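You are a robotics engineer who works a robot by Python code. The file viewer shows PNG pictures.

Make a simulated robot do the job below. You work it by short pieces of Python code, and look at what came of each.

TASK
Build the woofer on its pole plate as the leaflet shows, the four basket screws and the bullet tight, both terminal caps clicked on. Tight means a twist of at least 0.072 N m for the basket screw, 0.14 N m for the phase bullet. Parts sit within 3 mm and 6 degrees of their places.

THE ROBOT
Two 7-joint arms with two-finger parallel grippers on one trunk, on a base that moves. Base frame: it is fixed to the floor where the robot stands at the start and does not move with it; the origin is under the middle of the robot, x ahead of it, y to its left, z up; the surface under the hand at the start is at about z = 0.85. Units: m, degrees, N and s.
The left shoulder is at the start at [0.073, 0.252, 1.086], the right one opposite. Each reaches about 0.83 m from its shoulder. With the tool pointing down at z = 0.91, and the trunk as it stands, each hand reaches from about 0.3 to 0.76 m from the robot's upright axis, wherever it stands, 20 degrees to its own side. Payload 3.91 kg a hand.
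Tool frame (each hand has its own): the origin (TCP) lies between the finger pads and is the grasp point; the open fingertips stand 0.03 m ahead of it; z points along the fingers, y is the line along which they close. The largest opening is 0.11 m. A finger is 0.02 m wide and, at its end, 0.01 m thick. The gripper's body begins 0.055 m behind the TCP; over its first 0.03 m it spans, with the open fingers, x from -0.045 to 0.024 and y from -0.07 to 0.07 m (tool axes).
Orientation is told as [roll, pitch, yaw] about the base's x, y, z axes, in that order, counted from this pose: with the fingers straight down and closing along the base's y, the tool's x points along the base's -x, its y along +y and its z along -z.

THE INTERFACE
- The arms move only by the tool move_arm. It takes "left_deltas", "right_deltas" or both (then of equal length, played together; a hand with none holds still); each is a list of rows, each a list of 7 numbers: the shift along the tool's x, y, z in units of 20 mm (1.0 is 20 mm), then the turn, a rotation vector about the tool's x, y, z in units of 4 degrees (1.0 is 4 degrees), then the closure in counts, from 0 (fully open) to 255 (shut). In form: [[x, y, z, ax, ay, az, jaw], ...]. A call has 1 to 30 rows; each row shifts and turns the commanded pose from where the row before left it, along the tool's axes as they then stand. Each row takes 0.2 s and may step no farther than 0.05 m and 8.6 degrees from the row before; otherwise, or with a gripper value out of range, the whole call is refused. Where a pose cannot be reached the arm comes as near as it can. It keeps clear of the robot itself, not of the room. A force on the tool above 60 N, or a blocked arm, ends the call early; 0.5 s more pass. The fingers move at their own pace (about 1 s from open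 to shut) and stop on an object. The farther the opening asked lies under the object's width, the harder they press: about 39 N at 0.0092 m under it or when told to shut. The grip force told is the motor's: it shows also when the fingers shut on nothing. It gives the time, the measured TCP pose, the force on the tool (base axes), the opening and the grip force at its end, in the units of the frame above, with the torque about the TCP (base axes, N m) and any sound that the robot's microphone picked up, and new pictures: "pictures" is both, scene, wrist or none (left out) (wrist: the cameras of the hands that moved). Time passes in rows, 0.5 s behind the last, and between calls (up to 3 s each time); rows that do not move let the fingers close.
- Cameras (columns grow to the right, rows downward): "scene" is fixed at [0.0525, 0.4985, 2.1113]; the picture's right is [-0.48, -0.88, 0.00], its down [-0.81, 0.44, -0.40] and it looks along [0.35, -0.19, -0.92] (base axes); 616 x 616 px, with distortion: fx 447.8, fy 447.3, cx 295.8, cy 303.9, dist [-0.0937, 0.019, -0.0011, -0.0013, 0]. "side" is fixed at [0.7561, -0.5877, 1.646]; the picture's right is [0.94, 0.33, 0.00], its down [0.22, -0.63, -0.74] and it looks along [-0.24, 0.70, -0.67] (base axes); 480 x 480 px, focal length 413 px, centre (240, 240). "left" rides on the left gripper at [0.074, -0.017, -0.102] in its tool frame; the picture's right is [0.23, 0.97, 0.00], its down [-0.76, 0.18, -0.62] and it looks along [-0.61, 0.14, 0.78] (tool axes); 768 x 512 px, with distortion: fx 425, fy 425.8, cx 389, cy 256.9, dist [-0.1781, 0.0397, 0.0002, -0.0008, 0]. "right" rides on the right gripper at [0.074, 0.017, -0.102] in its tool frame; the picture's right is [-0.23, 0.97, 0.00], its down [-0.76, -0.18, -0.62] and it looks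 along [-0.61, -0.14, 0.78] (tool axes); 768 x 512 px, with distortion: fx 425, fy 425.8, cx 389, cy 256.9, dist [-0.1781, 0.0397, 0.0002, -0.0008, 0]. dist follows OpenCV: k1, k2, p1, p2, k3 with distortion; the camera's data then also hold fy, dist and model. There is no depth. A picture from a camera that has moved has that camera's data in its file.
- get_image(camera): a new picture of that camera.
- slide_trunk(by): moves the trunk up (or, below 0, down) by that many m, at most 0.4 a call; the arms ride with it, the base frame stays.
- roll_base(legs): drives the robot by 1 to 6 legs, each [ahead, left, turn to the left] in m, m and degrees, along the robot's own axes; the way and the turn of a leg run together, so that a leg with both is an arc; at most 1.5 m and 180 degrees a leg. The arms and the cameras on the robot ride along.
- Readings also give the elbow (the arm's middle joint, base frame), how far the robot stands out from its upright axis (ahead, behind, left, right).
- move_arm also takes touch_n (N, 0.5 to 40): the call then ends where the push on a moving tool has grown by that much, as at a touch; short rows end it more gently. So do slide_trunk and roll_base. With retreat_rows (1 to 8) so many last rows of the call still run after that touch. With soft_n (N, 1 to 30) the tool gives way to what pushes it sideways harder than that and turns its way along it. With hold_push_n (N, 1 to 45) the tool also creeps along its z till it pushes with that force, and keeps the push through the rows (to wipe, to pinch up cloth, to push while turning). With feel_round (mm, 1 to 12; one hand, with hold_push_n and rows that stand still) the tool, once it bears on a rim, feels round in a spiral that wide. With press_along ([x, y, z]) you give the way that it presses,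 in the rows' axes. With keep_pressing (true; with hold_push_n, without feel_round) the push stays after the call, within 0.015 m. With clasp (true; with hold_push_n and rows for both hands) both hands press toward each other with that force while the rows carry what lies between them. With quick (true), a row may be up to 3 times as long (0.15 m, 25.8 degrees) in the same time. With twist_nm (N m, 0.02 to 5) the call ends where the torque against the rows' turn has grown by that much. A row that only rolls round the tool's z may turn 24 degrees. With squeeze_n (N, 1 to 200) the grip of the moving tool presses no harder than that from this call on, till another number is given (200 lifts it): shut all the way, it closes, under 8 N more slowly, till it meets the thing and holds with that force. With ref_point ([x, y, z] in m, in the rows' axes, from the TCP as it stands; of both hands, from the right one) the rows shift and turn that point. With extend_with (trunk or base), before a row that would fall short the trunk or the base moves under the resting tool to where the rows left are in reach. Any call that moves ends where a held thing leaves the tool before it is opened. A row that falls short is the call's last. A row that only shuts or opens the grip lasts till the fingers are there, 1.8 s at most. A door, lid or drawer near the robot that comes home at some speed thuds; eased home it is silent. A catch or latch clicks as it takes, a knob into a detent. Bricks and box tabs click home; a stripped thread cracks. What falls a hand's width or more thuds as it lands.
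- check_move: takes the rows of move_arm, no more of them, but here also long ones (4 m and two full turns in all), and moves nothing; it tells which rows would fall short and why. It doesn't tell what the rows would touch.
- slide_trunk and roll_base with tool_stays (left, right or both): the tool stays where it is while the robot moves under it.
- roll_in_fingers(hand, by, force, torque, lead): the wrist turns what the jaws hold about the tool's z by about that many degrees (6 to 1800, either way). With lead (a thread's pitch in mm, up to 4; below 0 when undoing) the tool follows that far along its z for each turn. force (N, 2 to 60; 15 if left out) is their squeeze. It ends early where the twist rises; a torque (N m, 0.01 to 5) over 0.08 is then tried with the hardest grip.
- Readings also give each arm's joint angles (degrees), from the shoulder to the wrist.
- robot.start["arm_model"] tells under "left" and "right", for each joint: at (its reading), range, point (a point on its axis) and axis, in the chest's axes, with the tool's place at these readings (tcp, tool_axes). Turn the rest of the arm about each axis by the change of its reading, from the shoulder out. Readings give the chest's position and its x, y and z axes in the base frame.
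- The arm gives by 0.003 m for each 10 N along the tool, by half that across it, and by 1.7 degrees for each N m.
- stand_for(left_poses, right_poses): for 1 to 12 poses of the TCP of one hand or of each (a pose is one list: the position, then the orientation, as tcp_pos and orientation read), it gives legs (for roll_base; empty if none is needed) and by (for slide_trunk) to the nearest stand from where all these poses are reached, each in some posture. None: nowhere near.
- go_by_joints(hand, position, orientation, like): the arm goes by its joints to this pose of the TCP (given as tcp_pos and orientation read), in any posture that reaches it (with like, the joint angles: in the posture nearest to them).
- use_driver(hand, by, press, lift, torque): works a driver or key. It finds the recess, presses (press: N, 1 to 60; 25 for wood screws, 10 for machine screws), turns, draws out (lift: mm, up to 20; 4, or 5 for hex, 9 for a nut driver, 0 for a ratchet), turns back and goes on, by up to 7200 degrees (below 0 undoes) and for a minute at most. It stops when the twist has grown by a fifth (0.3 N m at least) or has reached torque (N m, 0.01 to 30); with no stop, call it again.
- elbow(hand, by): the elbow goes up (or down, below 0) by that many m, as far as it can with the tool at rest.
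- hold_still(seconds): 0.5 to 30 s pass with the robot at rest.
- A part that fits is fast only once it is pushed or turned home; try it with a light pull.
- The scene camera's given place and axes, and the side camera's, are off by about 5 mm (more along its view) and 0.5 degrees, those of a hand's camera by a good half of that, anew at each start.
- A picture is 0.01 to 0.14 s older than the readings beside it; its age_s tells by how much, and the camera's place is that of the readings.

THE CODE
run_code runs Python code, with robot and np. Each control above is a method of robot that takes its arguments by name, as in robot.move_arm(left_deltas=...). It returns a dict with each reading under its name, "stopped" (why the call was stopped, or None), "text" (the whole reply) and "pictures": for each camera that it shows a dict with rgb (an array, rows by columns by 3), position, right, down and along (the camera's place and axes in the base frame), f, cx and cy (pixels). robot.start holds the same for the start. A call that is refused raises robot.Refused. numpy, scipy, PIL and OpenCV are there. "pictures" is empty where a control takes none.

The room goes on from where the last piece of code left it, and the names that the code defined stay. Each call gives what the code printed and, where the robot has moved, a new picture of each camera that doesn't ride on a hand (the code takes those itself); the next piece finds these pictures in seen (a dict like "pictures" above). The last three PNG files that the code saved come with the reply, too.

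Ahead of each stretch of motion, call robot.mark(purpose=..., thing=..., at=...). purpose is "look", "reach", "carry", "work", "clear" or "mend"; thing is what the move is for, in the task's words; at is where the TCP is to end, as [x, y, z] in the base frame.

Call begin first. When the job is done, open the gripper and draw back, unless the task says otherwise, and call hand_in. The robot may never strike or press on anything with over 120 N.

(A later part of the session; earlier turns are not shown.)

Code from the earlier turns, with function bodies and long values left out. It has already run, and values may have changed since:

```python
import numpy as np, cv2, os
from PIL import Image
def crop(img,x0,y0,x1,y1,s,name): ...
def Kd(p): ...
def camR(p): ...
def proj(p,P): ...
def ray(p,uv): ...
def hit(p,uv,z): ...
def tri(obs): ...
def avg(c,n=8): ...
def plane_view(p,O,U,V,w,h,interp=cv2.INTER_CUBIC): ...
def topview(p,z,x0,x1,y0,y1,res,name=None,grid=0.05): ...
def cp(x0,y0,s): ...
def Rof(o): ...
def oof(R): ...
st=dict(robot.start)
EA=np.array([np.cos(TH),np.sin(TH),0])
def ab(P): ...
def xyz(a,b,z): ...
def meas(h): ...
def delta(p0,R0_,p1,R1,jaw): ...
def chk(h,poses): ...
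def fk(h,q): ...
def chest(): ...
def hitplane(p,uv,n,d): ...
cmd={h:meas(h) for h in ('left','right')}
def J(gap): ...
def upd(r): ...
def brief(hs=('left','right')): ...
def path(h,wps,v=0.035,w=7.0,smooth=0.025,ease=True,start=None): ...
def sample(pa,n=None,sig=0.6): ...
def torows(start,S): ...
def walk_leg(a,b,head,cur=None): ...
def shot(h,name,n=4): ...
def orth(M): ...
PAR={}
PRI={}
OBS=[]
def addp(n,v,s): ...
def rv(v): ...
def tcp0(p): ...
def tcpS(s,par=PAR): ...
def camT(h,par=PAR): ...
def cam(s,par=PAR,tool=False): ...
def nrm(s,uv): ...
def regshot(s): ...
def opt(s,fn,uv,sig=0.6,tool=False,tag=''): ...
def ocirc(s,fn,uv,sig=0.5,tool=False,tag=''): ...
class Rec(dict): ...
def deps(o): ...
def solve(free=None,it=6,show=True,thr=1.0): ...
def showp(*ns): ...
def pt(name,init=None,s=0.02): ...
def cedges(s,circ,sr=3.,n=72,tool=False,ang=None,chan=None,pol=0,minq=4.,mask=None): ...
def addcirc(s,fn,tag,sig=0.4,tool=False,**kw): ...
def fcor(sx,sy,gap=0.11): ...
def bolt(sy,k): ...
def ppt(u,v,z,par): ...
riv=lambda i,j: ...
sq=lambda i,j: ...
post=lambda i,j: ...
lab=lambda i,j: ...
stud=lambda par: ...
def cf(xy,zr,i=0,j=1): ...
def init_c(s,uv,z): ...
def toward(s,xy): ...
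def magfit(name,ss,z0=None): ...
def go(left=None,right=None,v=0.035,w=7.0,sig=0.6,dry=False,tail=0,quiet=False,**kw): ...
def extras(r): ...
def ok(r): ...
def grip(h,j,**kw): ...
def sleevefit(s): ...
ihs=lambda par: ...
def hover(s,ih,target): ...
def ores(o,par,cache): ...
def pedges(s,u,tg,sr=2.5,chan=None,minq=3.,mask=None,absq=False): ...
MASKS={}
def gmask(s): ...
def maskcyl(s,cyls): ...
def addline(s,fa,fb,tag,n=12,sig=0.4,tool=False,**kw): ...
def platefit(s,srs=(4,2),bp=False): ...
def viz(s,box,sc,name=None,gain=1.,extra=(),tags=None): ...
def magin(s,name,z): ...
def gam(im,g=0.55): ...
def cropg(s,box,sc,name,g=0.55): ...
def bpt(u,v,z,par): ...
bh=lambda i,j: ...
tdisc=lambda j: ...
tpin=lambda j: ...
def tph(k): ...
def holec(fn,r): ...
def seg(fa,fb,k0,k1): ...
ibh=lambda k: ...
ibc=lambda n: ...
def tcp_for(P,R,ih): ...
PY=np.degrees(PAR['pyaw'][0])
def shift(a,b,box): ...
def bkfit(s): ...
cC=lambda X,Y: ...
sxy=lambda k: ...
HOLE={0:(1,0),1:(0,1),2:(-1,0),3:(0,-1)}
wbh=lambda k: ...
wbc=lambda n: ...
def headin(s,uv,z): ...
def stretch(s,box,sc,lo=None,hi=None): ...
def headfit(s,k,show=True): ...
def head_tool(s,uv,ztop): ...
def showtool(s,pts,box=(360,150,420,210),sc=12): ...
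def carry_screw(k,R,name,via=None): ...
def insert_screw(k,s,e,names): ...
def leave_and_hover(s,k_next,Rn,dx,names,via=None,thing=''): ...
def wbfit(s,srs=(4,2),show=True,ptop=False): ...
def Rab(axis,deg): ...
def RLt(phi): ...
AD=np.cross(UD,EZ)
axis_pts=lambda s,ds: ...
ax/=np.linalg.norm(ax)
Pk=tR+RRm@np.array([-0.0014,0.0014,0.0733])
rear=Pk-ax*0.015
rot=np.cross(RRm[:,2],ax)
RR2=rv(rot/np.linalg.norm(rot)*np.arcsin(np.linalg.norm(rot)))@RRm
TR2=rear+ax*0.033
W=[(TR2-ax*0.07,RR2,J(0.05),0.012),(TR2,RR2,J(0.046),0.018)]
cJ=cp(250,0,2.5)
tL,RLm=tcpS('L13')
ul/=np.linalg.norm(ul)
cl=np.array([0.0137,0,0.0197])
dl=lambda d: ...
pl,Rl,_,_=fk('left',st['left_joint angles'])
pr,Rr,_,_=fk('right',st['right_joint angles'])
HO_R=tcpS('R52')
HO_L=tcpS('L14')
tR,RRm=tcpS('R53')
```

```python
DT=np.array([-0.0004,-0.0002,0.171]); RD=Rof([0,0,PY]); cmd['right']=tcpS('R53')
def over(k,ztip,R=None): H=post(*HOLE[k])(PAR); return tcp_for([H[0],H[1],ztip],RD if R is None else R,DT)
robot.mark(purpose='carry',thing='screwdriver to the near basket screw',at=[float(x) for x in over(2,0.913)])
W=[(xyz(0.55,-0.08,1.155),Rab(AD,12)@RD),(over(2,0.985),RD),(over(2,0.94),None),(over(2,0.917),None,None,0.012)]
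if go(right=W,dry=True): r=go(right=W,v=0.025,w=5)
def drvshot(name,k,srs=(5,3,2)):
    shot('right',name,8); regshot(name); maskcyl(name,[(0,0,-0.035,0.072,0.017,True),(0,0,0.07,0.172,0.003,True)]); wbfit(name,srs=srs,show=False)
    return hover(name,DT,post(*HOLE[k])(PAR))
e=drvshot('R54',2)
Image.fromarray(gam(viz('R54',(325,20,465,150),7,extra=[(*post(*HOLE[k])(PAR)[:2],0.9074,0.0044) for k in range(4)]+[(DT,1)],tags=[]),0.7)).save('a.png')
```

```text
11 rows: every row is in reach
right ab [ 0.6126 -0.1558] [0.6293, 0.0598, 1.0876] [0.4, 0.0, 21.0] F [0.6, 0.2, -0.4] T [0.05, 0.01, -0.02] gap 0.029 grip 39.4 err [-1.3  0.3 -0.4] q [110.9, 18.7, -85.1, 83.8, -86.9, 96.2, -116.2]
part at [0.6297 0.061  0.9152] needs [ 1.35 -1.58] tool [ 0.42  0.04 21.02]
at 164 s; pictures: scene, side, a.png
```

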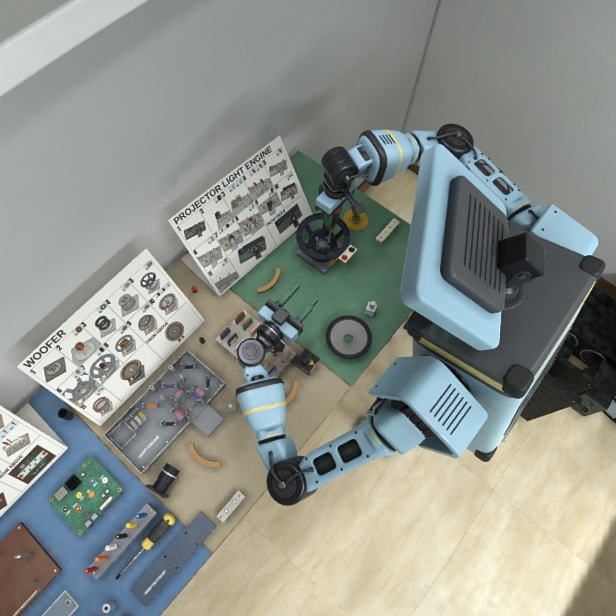

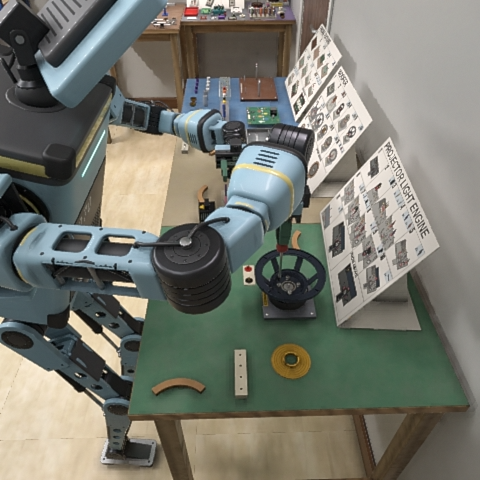

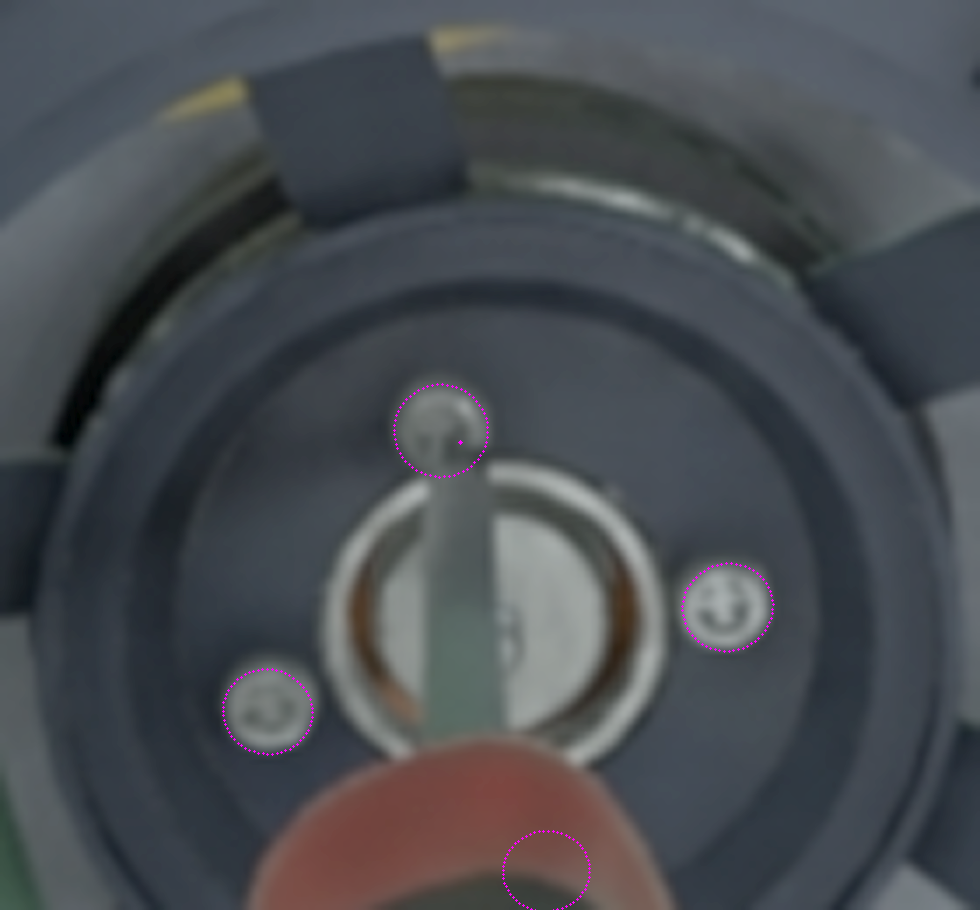

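```python
cmd['right']=tcpS('R54')
r=go(right=[(over(2,0.9135),RD,None,0.002)],sig=0.2,quiet=True)
e=drvshot('R55',2)
if np.linalg.norm(e)<0.0016:
    robot.mark(purpose='work',thing='near basket screw',at=[float(x) for x in over(2,0.9)])
    r=robot.use_driver(hand='right',by=3600,press=10,lift=4,torque=0.12); upd(r); print(r['stopped'],st['t']); extras(r); cmd['right']=meas('right'); brief(('right',))
    print([k for k in r if not k.startswith(('left','right'))])
    e=drvshot('R56',2)
    Image.fromarray(gam(viz('R56',(300,10,490,170),5,extra=[(*post(*HOLE[k])(PAR)[:2],0.9074,0.0044) for k in range(4)]+[(DT,1)],tags=[]),0.7)).save('a.png')
```

```text
part at [0.6313 0.0591 0.9135] needs [-0.22  0.3 ] tool [-1.700e-01  1.000e-02  2.089e+01]
None 222.1
TEXT: ['turned: 958.0']
right ab [ 0.6123 -0.1564] [0.6292, 0.0592, 1.0782] [0.3, 0.7, 134.9] F [0.5, 0.2, -1.4] T [-0.02, -0.02, 0.01] gap 0.029 grip 39.5 err [0. 0. 0.] q [103.8, 17.3, -75.9, 83.6, -95.0, 103.3, 129.6]
['stopped', 'text', 't', 'trunk travel left (down, up)', 'robot x, y, heading', 'stands out', 'chest position', 'chest axes', 'turned', 'pictures']
part at [0.631  0.0583 0.9071] needs [0.06 1.16] tool [  0.29   0.72 135.01]
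at 222 s; pictures: scene, side, a.png
```

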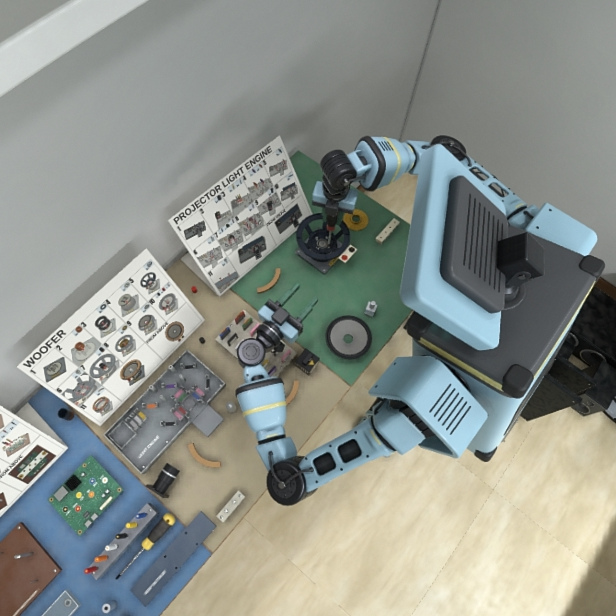

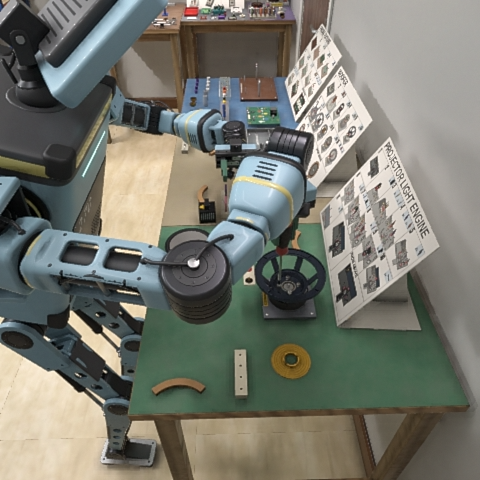

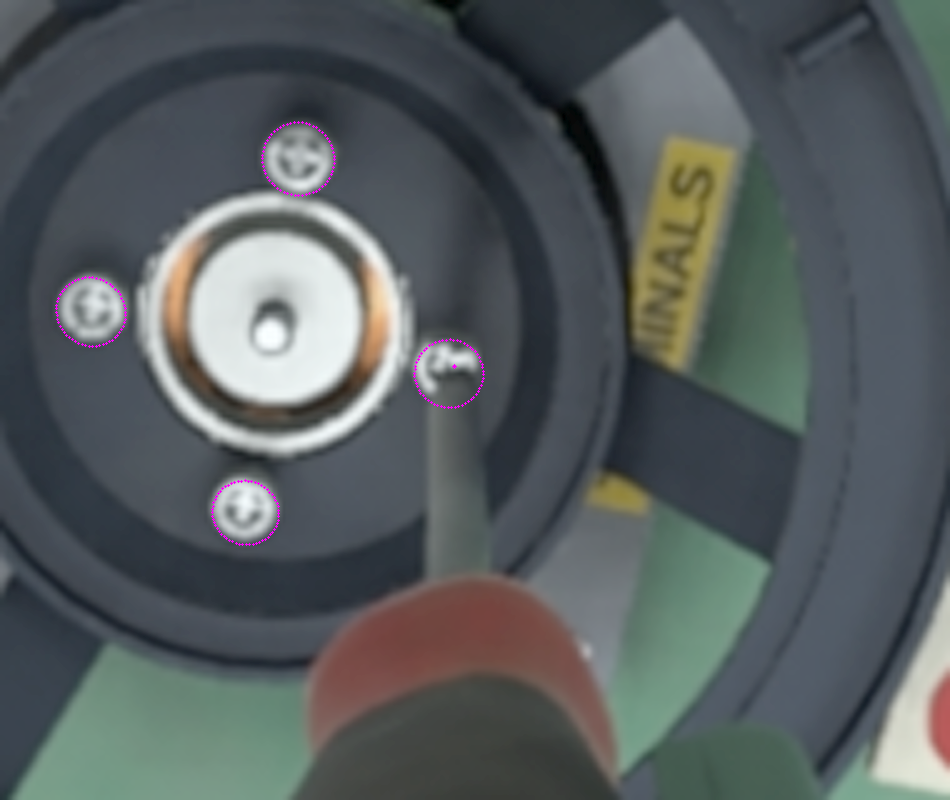

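```python
def drive(k,name):
    t0=st['t']; r=robot.use_driver(hand='right',by=3600,press=10,lift=4,torque=0.12); upd(r); print('stopped:',r['stopped'],'time',round(st['t']-t0,1)); extras(r); cmd['right']=meas('right'); brief(('right',))
    e=drvshot(name,k); return r
r=drive(2,'R57')
Image.fromarray(gam(viz('R57',(300,10,490,170),4,extra=[(*post(*HOLE[k])(PAR)[:2],0.9074,0.0044) for k in range(4)]+[(DT,1)],tags=[]),0.7)).save('a.png')
```

```text
stopped: the twist has grown time 47.7
TEXT: ['turned: 875.0', 'stopped: the twist has grown']
right ab [ 0.6135 -0.154 ] [0.6295, 0.0618, 1.0704] [0.7, 0.6, -178.4] F [0.3, -0.7, -0.6] T [0.01, 0.0, 0.03] gap 0.029 grip 38.8 err [0. 0. 0.] q [103.8, 17.5, -78.1, 83.7, -94.8, 101.2, 83.2]
part at [0.632  0.0592 0.8996] needs [-0.88  0.21] tool [   0.71    0.63 -178.39]
at 270 s; pictures: scene, side, a.png
```

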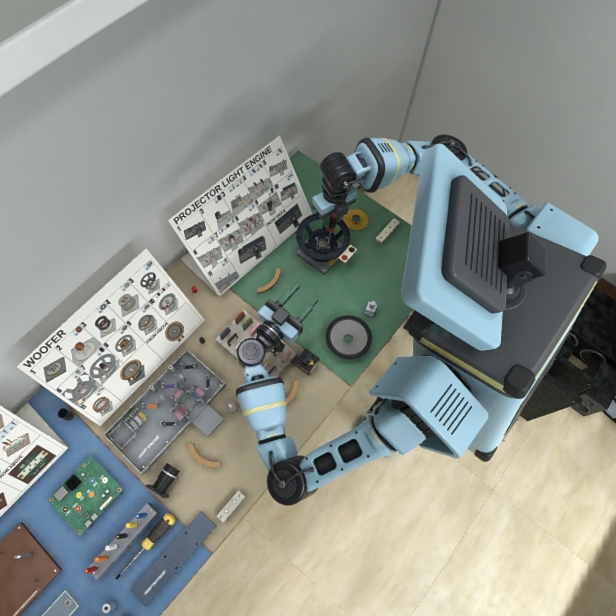

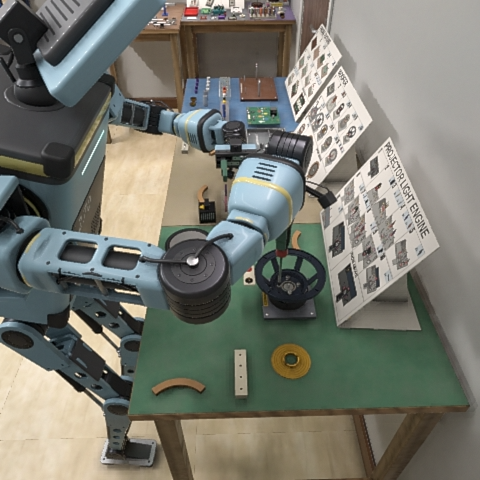

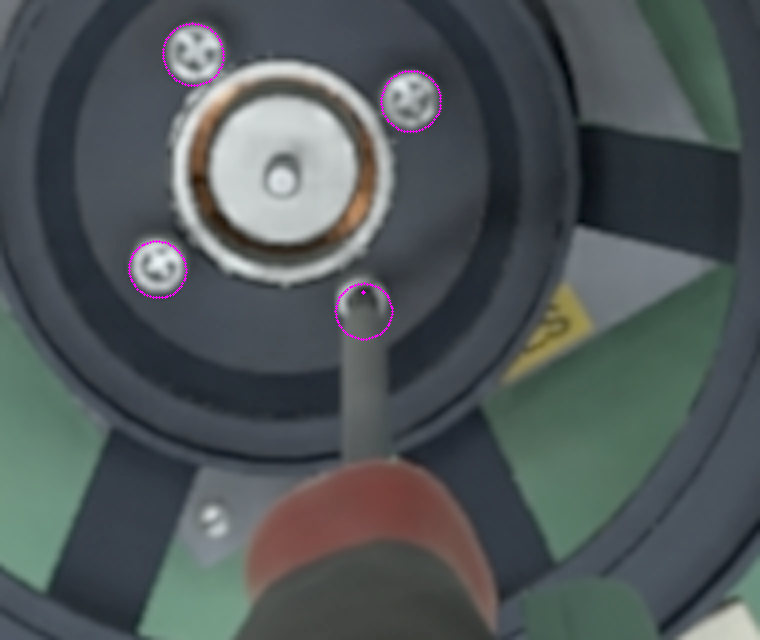

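```python
def to_screw(k,s,name,label):
    cmd['right']=tcpS(s); t,R=cmd['right']; yw=oof(R)[2]; Rn=Rof([0,0,yw]); P=t+R@DT
    robot.mark(purpose='reach',thing=label,at=[float(x) for x in over(k,0.9135,Rn)])
    W=[(t+[0,0,0.014],R,None,0.006),(tcp_for([P[0],P[1],0.919],Rn,DT),Rn,None,0.008),(over(k,0.919,Rn),Rn,None,0.015),(over(k,0.9138,Rn),Rn,None,0.005)]
    r=go(right=W,sig=0.35,quiet=True)
    e=drvshot(name,k)
    if np.linalg.norm(e)>0.0012:
        cmd['right']=tcpS(name); r=go(right=[(cmd['right'][0]+[*e,0],None,None,0.002)],sig=0.2,quiet=True); e=drvshot(name,k)
    robot.mark(purpose='work',thing=label,at=[float(x) for x in over(k,0.9,Rn)])
    return e
e=to_screw(0,'R57','R58','far basket screw')
Image.fromarray(gam(viz('R58',(300,10,490,170),4,extra=[(*post(*HOLE[k])(PAR)[:2],0.9074,0.0044) for k in range(4)]+[(DT,1)],tags=[]),0.7)).save('a.png')
if np.linalg.norm(e)<0.0016:
    r=drive(0,'R59')
    if not r['stopped']: r=drive(0,'R59')
```

```text
part at [0.6747 0.0769 0.913 ] needs [-0.48 -0.96] tool [  -0.19    0.18 -177.99]
stopped: None time 61.9
TEXT: ['turned: 668.0']
right ab [ 0.6577 -0.1573] [0.6722, 0.0736, 1.0783] [-0.2, -0.1, 131.8] F [0.7, 1.2, -0.2] T [0.0, -0.02, -0.02] gap 0.0289 grip 38.8 err [0. 0. 0.] q [104.8, 13.2, -76.8, 69.9, -96.4, 101.1, 123.3]
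part at [0.6747 0.0748 0.9069] needs [-0.43  1.17] tool [-2.3000e-01  4.0000e-02  1.3185e+02]
stopped: None time 47.8
TEXT: ['turned: 913.0']
right ab [ 0.6592 -0.1573] [0.6737, 0.0741, 1.0768] [-0.1, 0.3, 151.8] F [0.8, 0.4, -0.7] T [0.01, 0.02, -0.02] gap 0.0289 grip 38.7 err [0. 0. 0.] q [104.5, 13.2, -76.6, 70.1, -97.0, 101.3, 103.5]
part at [0.6748 0.0744 0.9054] needs [-0.55  1.52] tool [-8.0000e-02  3.5000e-01  1.5184e+02]
at 382 s; pictures: scene, side, a.png
```

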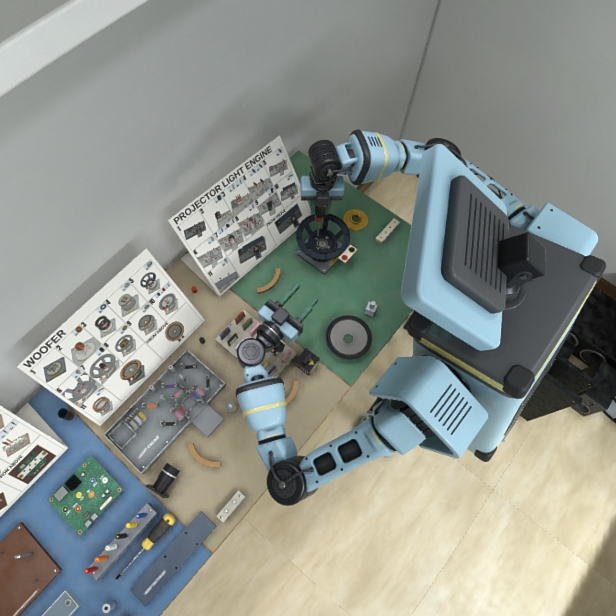

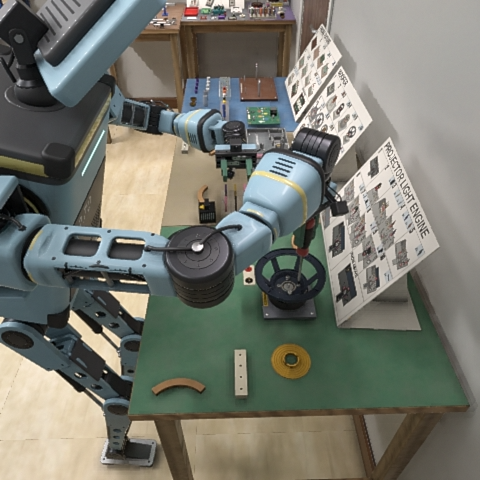

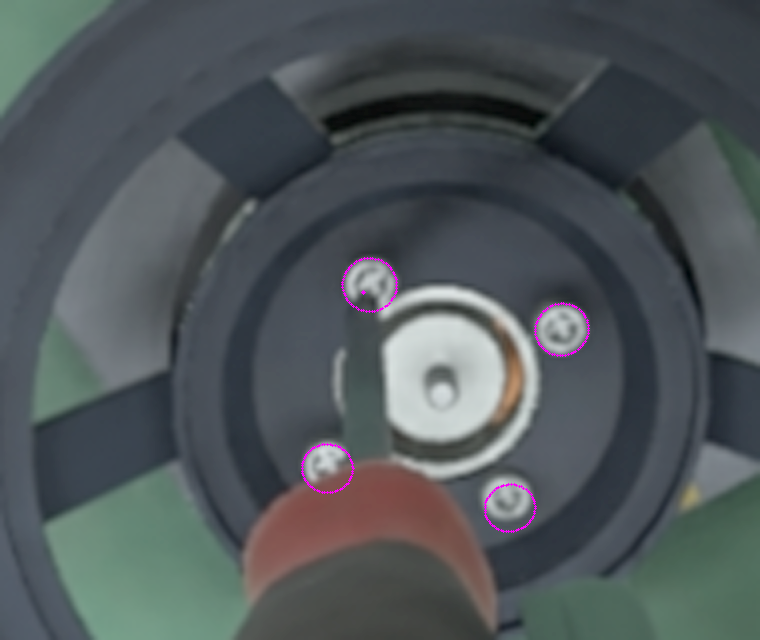

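```python
r=drive(0,'R59')
```

```text
stopped: the twist has grown time 10.3
TEXT: ['turned: 145.0', 'stopped: the twist has grown']
right ab [ 0.6603 -0.1552] [0.674, 0.0765, 1.0717] [0.2, 0.5, 175.5] F [0.3, -0.8, -1.3] T [-0.1, 0.05, -0.04] gap 0.0289 grip 38.9 err [0. 0. 0.] q [104.5, 12.8, -77.6, 69.7, -97.0, 100.5, 79.8]
part at [0.6721 0.0777 0.8996] needs [ 2.15 -1.78] tool [1.6000e-01 3.7000e-01 1.7551e+02]
at 392 s; pictures: scene, side
```

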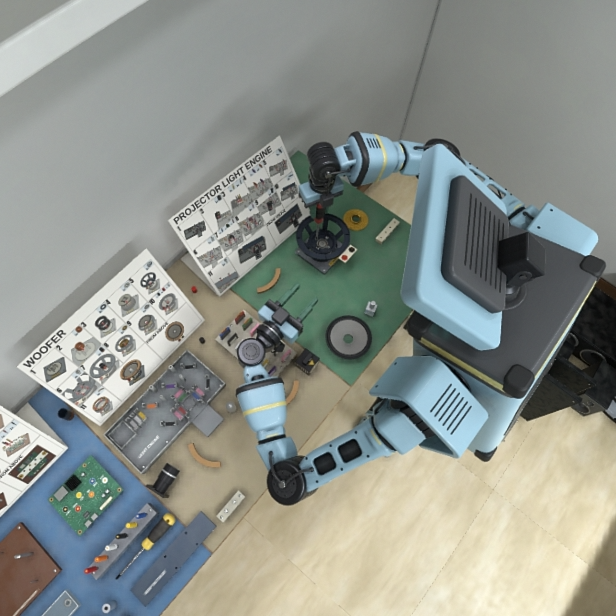

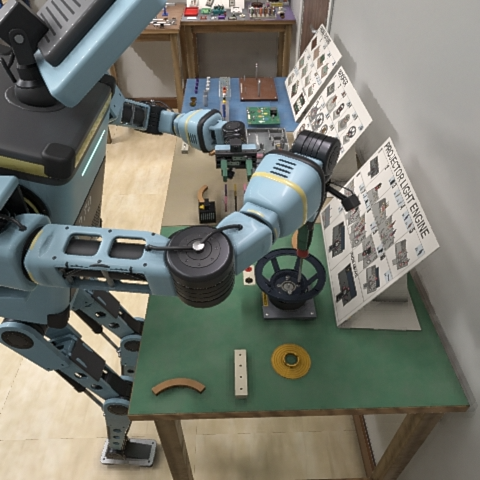

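```python
Image.fromarray(np.hstack([showtool(s,[(*DT,0.003)],box=(360,55,420,145),sc=6) for s in('R54','R57','R58','R59')])).save('a.png')
t,R=tcpS('R59'); print(np.round(R.T@([*post(1,0)(PAR)[:2],0.8996]-t)*1000,1)); showp('shot_R59')
t,R=tcpS('R57'); print(np.round(R.T@([*post(-1,0)(PAR)[:2],0.8996]-t)*1000,1))
```

```text
[  1.9   1.4 171. ]
shot_R59 [-3.5  1.5 -0.9  0.9  2.4 -0.2] +- [0.2 0.2 0.2 0.9 0.9 1. ]
[ -1.3  -0.4 171. ]
at 392 s; pictures: a.png
```

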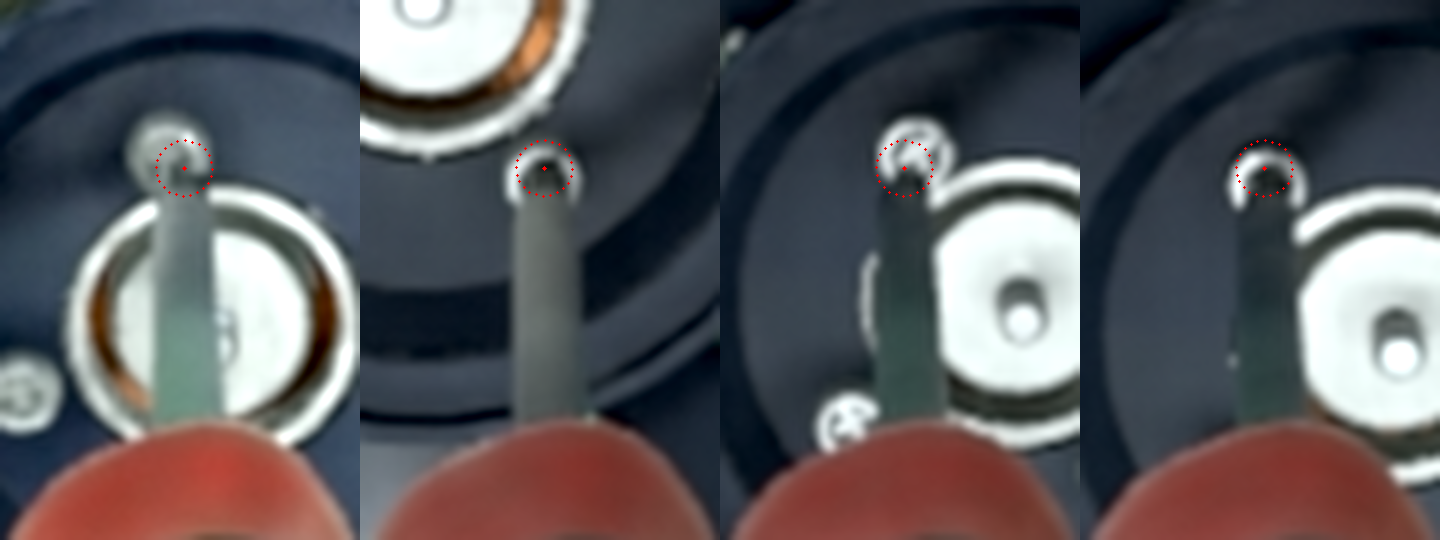

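```python
def purge(name):
    OBS[:]=[o for o in OBS if o['s']!=name]; PAR.pop('shot_'+name,None); PRI.pop('shot_'+name,None); MASKS.pop(name,None)
_shot=shot
def shot(h,name,n=4): purge(name); return _shot(h,name,n)
DT=np.array([-0.0011,-0.0002,0.171]); e=drvshot('R59',0)
e=to_screw(1,'R59','R60','left basket screw')
if np.linalg.norm(e)<0.0016:
    for i in range(4):
        r=drive(1,'R61')
        if r['stopped']: break
Image.fromarray(gam(viz('R61',(290,0,490,170),4,extra=[(*post(*HOLE[k])(PAR)[:2],0.9033,0.0044) for k in range(4)]+[(DT,1)],tags=[]),0.7)).save('a.png')
```

```text
part at [0.6746 0.0758 0.8995] needs [-0.35  0.18] tool [  0.2    0.5  175.53]
part at [0.6446 0.0895 0.9135] needs [-0.23 -0.2 ] tool [ -0.43   0.38 175.54]
stopped: None time 57.8
TEXT: ['turned: 698.0']
right ab [ 0.6352 -0.1348] [0.6435, 0.0872, 1.0797] [-0.4, 0.2, 137.2] F [0.1, -0.5, -1.2] T [0.04, 0.0, -0.01] gap 0.0289 grip 38.8 err [0. 0. 0.] q [104.1, 12.5, -76.3, 75.2, -96.4, 101.8, 123.8]
part at [0.645  0.0883 0.9075] needs [-0.57  0.94] tool [ -0.38   0.25 137.27]
stopped: None time 45.3
TEXT: ['turned: 912.0']
right ab [ 0.6365 -0.1351] [0.6448, 0.0874, 1.0773] [-0.4, 0.3, 156.7] F [0.4, 0.4, -1.0] T [-0.03, 0.02, 0.01] gap 0.0289 grip 38.9 err [0. 0. 0.] q [103.6, 12.5, -75.9, 75.2, -97.0, 101.8, 104.3]
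part at [0.6455 0.0886 0.9053] needs [-1.14  0.7 ] tool [ -0.43   0.32 156.7 ]
stopped: the twist has grown time 8.5
TEXT: ['turned: 167.0', 'stopped: the twist has grown']
right ab [ 0.6359 -0.1347] [0.6441, 0.0876, 1.0701] [-0.5, 0.4, 162.3] F [0.6, 0.3, -0.8] T [0.02, 0.01, -0.03] gap 0.0289 grip 38.5 err [0. 0. 0.] q [103.2, 12.6, -76.3, 75.4, -97.3, 101.2, 98.6]
part at [0.6454 0.0888 0.8994] needs [-1.03  0.43] tool [ -0.46   0.44 162.33]
at 505 s; pictures: scene, side, a.png
```

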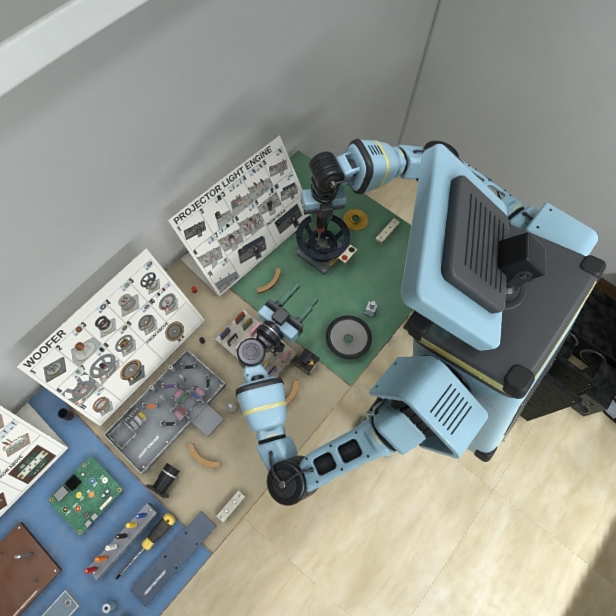

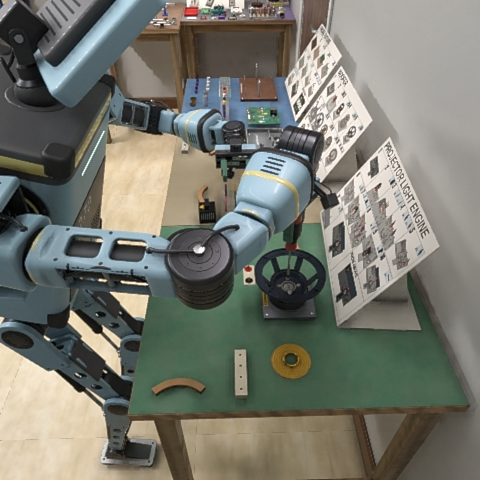

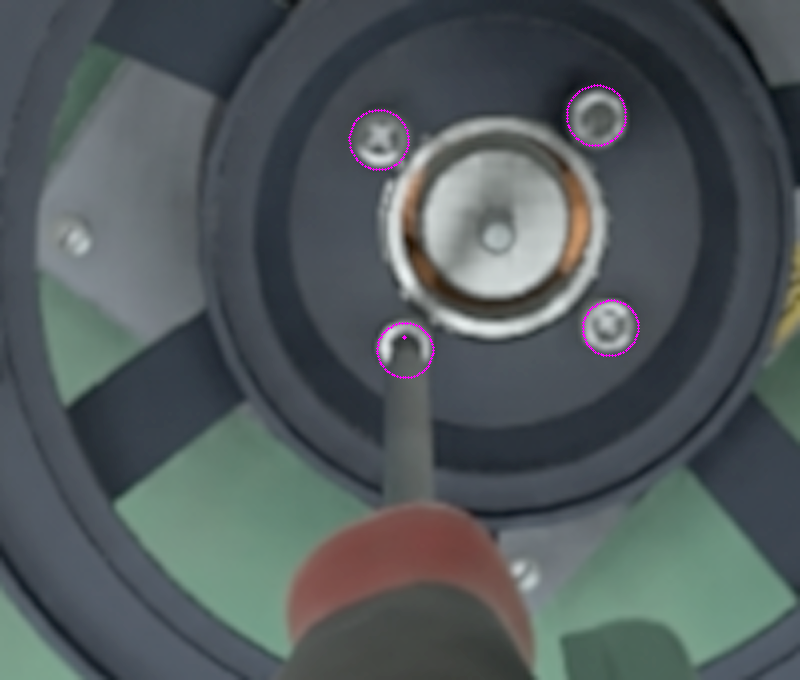

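```python
e=to_screw(3,'R61','R62','right basket screw')
if np.linalg.norm(e)<0.0016:
    for i in range(4):
        r=drive(3,'R63')
        if r['stopped']: break
Image.fromarray(gam(viz('R63',(290,0,490,170),4,extra=[(*post(*HOLE[k])(PAR)[:2],0.9033,0.0044) for k in range(4)]+[(DT,1)],tags=[]),0.7)).save('a.png')
```

```text
part at [0.6611 0.0461 0.9134] needs [-0.2   0.02] tool [-1.1000e-01 -1.6000e-01  1.6242e+02]
stopped: None time 54.5
TEXT: ['turned: 706.0']
right ab [ 0.6383 -0.1797] [0.6615, 0.046, 1.0792] [0.0, 0.4, 124.0] F [-0.1, 0.7, -0.2] T [-0.04, 0.02, 0.0] gap 0.0289 grip 38.9 err [0. 0. 0.] q [102.4, 18.4, -74.1, 79.0, -97.4, 103.8, 134.4]
part at [0.6615 0.0453 0.9078] needs [-0.64  0.81] tool [-1.0000e-02  4.5000e-01  1.2401e+02]
stopped: None time 47.2
TEXT: ['turned: 912.0']
right ab [ 0.6357 -0.1799] [0.6591, 0.0449, 1.0774] [-0.1, 0.8, 144.4] F [-0.3, 0.4, -1.3] T [0.0, -0.02, 0.02] gap 0.0289 grip 39.1 err [0. 0. 0.] q [102.0, 18.7, -74.9, 79.6, -97.4, 102.9, 114.4]
part at [0.6611 0.0445 0.906 ] needs [-0.23  1.62] tool [-9.0000e-02  7.8000e-01  1.4438e+02]
stopped: the twist has grown time 18.1
TEXT: ['turned: 258.0', 'stopped: the twist has grown']
right ab [ 0.6368 -0.179 ] [0.6599, 0.0461, 1.0711] [0.0, 0.9, -105.3] F [0.1, 0.0, -0.3] T [-0.01, 0.0, 0.03] gap 0.0289 grip 39.0 err [0. 0. 0.] q [103.1, 19.6, -78.0, 79.4, -95.0, 99.4, 3.7]
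part at [0.6612 0.0471 0.8995] needs [-0.32 -0.97] tool [-5.0000e-02  8.7000e-01 -1.0525e+02]
at 627 s; pictures: scene, side, a.png
```

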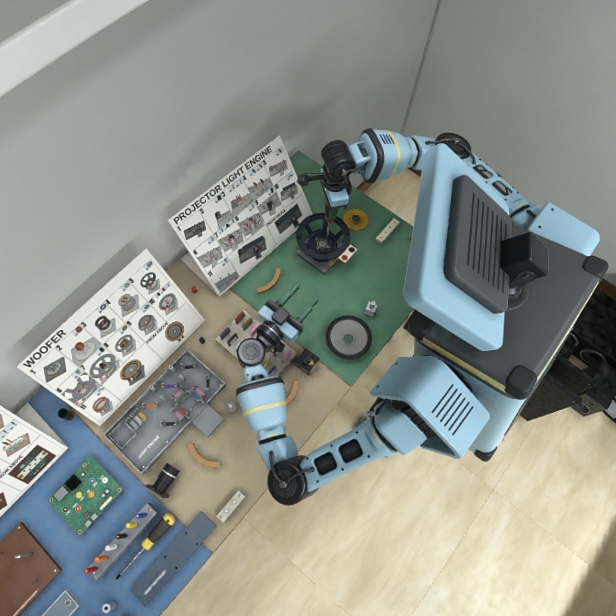

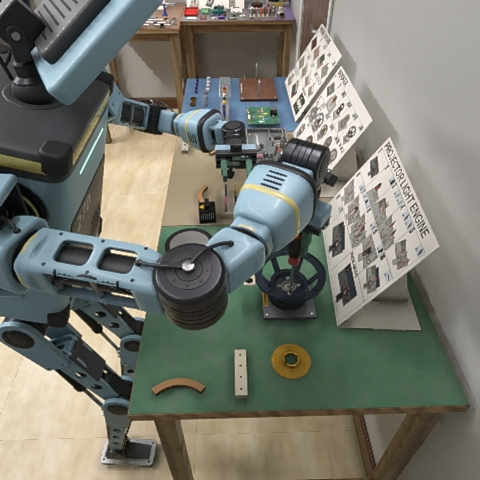

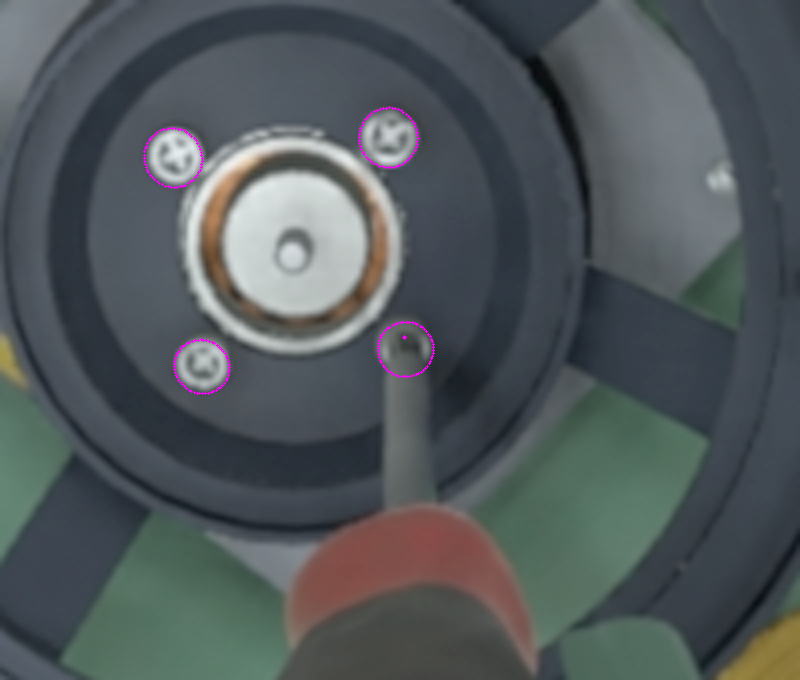

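```python
cmd['right']=tcpS('R63'); t,R=cmd['right']
robot.mark(purpose='carry',thing='screwdriver, back to the left hand',at=[float(x) for x in HO_R[0]])
W=[(t+[0,0,0.012],R,None,0.006),(t+[0,0,0.03],R,None,0.02),([t[0],t[1],1.155],Rof([0,0,-75])),(xyz(0.56,-0.09,1.15),Rab(AD,10)@Rof([0,0,-5])),(HO_R[0],HO_R[1])]
if go(right=W,dry=True): r=go(right=W,v=0.025,w=7)
shot('left','L16',6); shot('right','R64',6); regshot('L16'); regshot('R64')
Image.fromarray(np.hstack([cropg(s,(320,40,470,220),4,None,0.9) for s in('L15','L16')])).save('a.png')
print(np.round((tcpS('R64')[0]-HO_R[0])*1000,1),oof(tcpS('R64')[1]),oof(HO_R[1]))
```

```text
25 rows: every row is in reach
right ab [ 0.5189 -0.0447] [0.5036, 0.1328, 1.1152] [21.5, 0.0, 21.3] F [0.0, 0.3, -0.6] T [-0.03, 0.02, 0.0] gap 0.0289 grip 38.4 err [-1.1 -0.7  0.7] q [102.8, 15.9, -73.8, 100.2, -87.6, 84.3, -97.8]
[-0.3 -0.3  0.4] [2.14916937e+01 2.12825949e-02 2.12823688e+01] [2.15598221e+01 1.74577513e-02 2.12611064e+01]
at 633 s; pictures: scene, side, a.png
```

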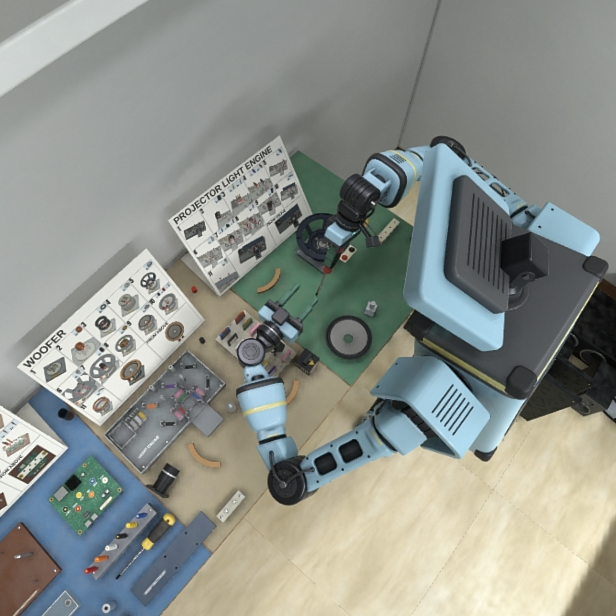

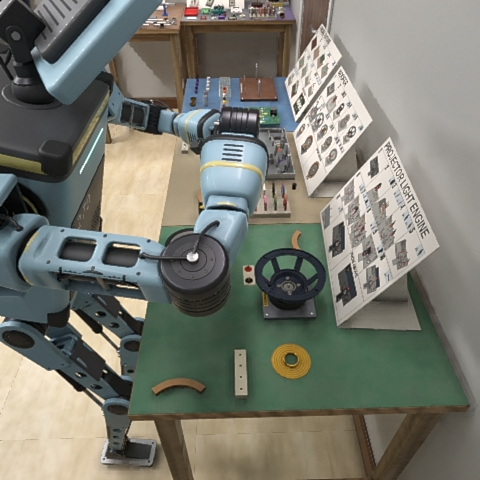

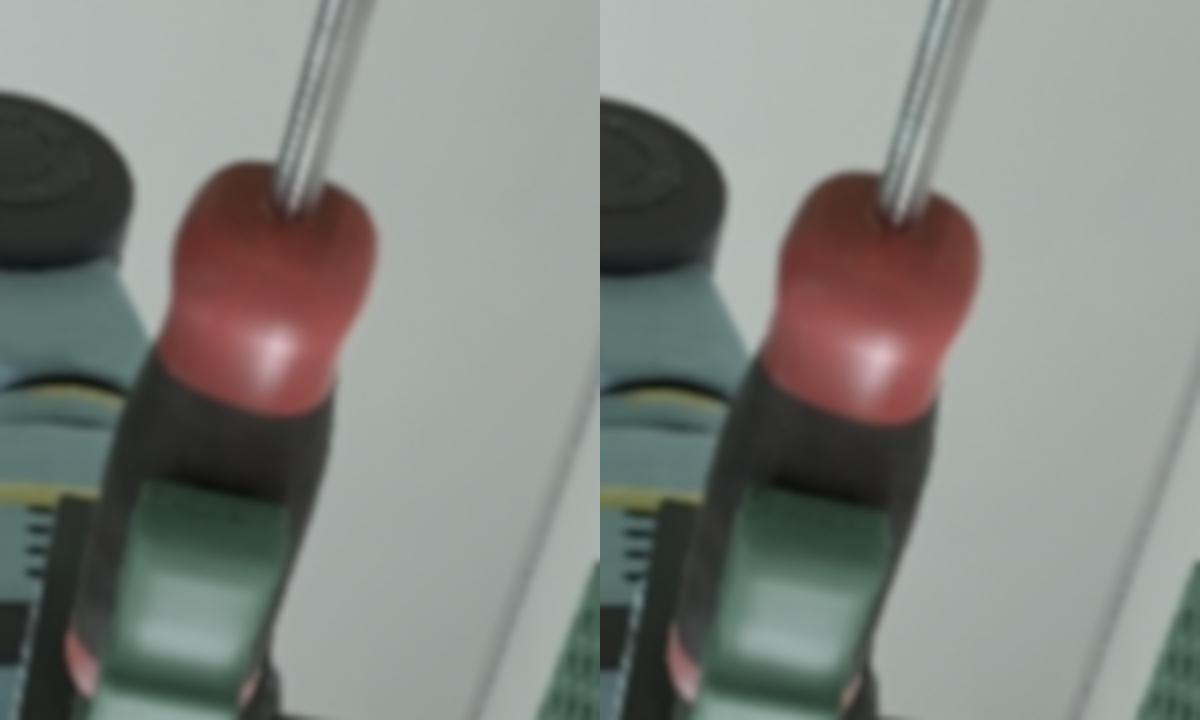

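```python
cmd['left']=tcpS('L16'); cmd['right']=tcpS('R64')
robot.mark(purpose='reach',thing='screwdriver collar (left hand)',at=[float(x) for x in HO_L[0]])
r=go(left=[(HO_L[0]+[0,0,0.001]+0.0005*EA,HO_L[1],J(0.042),0.018)],sig=0.5)
if ok(r):
    r=grip('left',255,squeeze_n=200); brief(('right',))
    robot.mark(purpose='clear',thing='screwdriver handle (right hand)',at=[float(x) for x in HO_R[0]-HO_R[1][:,2]*0.085])
    r=grip('right',J(0.048))
    r=go(right=[(HO_R[0]-HO_R[1][:,2]*0.085,None,None,0.02)],sig=0.5)
    shot('left','L17',6); Image.fromarray(np.hstack([cropg(s,(320,130,450,335),3,None,0.8) for s in('L11','L17')])).save('a.png')
```

```text
left ab [0.5195 0.0019] [0.4885, 0.1769, 1.0616] [-150.6, -89.6, 81.8] F [0.0, -0.4, -0.3] T [-0.01, -0.03, -0.01] gap 0.0418 grip 0.1 err [ 0.8  0.3 -0. ] q [47.0, 46.0, -41.8, 110.7, 134.3, -44.6, -75.1]
left ab [0.5195 0.0018] [0.4885, 0.1768, 1.0615] [-146.4, -89.6, 78.0] F [2.3, 1.1, 0.5] T [-0.01, 0.04, 0.04] gap 0.0263 grip 39.1 err [ 0.8  0.2 -0.1] q [46.9, 46.0, -41.8, 110.8, 134.2, -44.3, -75.0]
right ab [ 0.5185 -0.0446] [0.5032, 0.1328, 1.1152] [21.4, 0.1, 21.3] F [-2.1, -1.9, -1.3] T [-0.06, 0.02, 0.11] gap 0.0289 grip 38.8 err [-1.2 -0.4  0.3] q [102.7, 15.8, -73.9, 100.0, -87.5, 84.4, -97.9]
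right ab [ 0.521  -0.0448] [0.5056, 0.1334, 1.1156] [21.4, 0.1, 21.3] F [0.5, -0.3, -0.3] T [-0.03, 0.0, 0.02] gap 0.0477 grip 0.0 err [1.2 0.2 0.7] q [102.7, 15.7, -73.8, 99.7, -87.4, 84.4, -98.2]
right ab [ 0.5219 -0.075 ] [0.5166, 0.1053, 1.193] [21.4, 0.1, 21.3] F [-0.4, -0.9, 0.2] T [0.0, 0.0, 0.0] gap 0.0477 grip 0.2 err [ 0.5  0.9 -0.5] q [109.2, 18.2, -67.8, 98.2, -79.6, 91.3, -99.3]
at 637 s; pictures: scene, side, a.png
```

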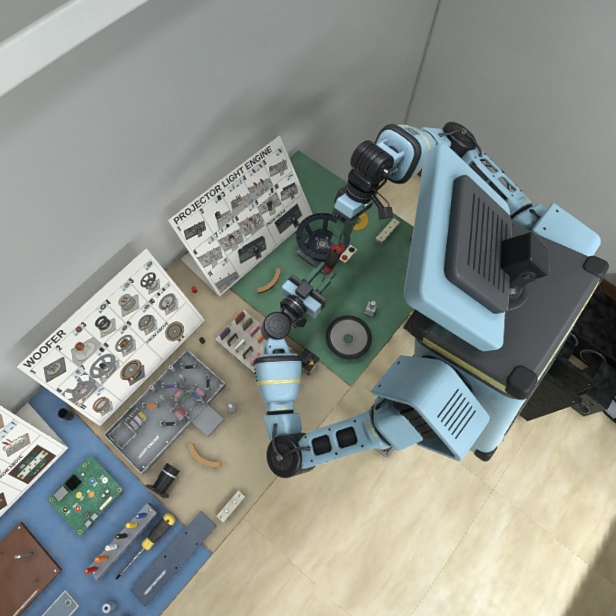

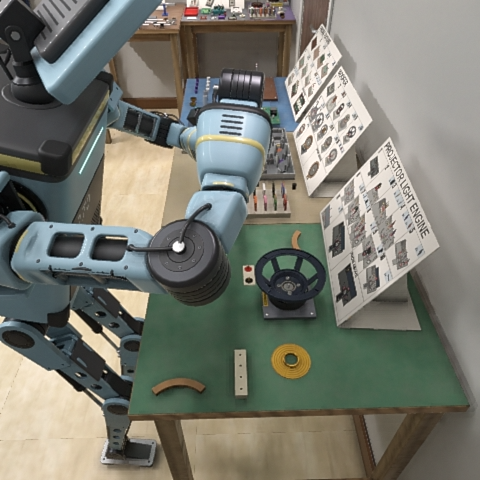

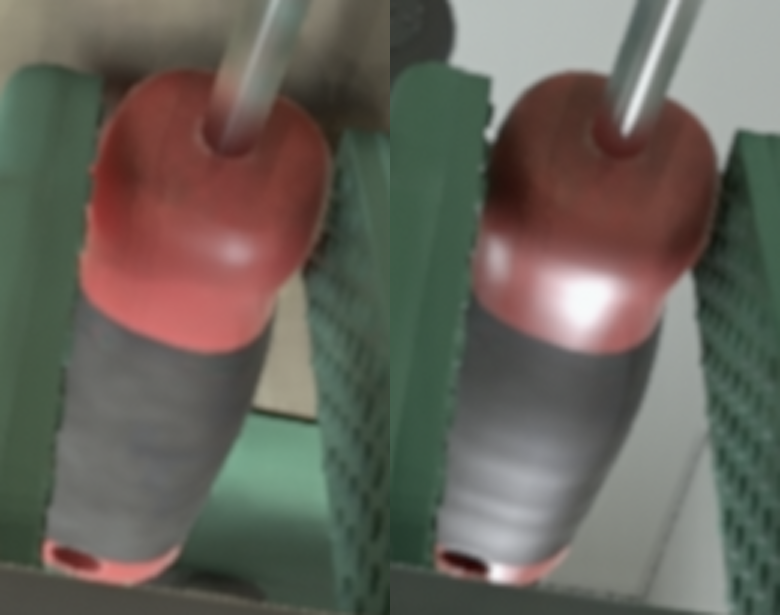

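```python
cmd['left']=tcpS('L17'); T11,R11=tcpS('L11')
robot.mark(purpose='carry',thing='screwdriver, back to its place',at=[float(x) for x in T11])
WL=[(xyz(0.48,0.13,1.05),RLt(62)),(xyz(0.39,0.23,0.99),RLt(33)),(T11+[0,0,0.04],R11),(T11+[0,0,0.008],R11,None,0.012)]
WR=[(xyz(0.52,-0.14,1.185),Rab(AD,15)@Rof([0,0,PY])),(xyz(0.51,-0.26,1.12),Rof([0,0,PY-20]),0)]
if go(left=WL,right=WR,dry=True): r=go(left=WL,right=WR,v=0.03,w=6)
if ok(r):
    r=go(left=[(T11+[0,0,-0.003],R11,None,0.003)],sig=0.2,touch_n=2.5)
    shot('left','L18',4); Image.fromarray(np.hstack([cropg(s,(200,60,560,335),2,None,0.8) for s in('L11','L18')])).save('a.png')
```

```text
16 rows: every row is in reach
left ab [0.3427 0.2171] [0.2495, 0.3199, 0.8923] [0.0, -25.3, -68.7] F [0.2, -0.1, 0.3] T [0.03, 0.0, 0.01] gap 0.0263 grip 39.4 err [-1.1 -0.3 -1.6] q [34.7, 91.7, -55.7, 137.0, 82.6, -45.1, -47.9]
right ab [ 0.5097 -0.2595] [0.5673, -0.0725, 1.1189] [0.3, 0.0, 0.7] F [-0.2, 1.2, 0.2] T [-0.03, -0.01, 0.0] gap 0.1097 grip 0.1 err [-0.5  0.4 -1.1] q [110.5, 41.5, -78.9, 114.4, -81.3, 101.0, -87.3]
STOPPED: stopped in row 5 (left hand): the force on the tool changed by as much as was asked; the commanded pose now lies on the row's line, as far along as the tool got 
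TEXT: ["stopped in row 5 (left hand): the force on the tool changed by as much as was asked; the commanded pose now lies on the row's line, as far along as the tool got"]
left ab [0.3446 0.2158] [0.2517, 0.3193, 0.8847] [-0.1, -25.3, -68.7] F [0.5, 0.1, 0.3] T [-0.01, -0.01, -0.02] gap 0.0263 grip 38.4 err [0. 0. 0.] q [34.1, 90.6, -56.0, 136.1, 81.3, -45.0, -47.8]
at 643 s; pictures: scene, side, a.png
```

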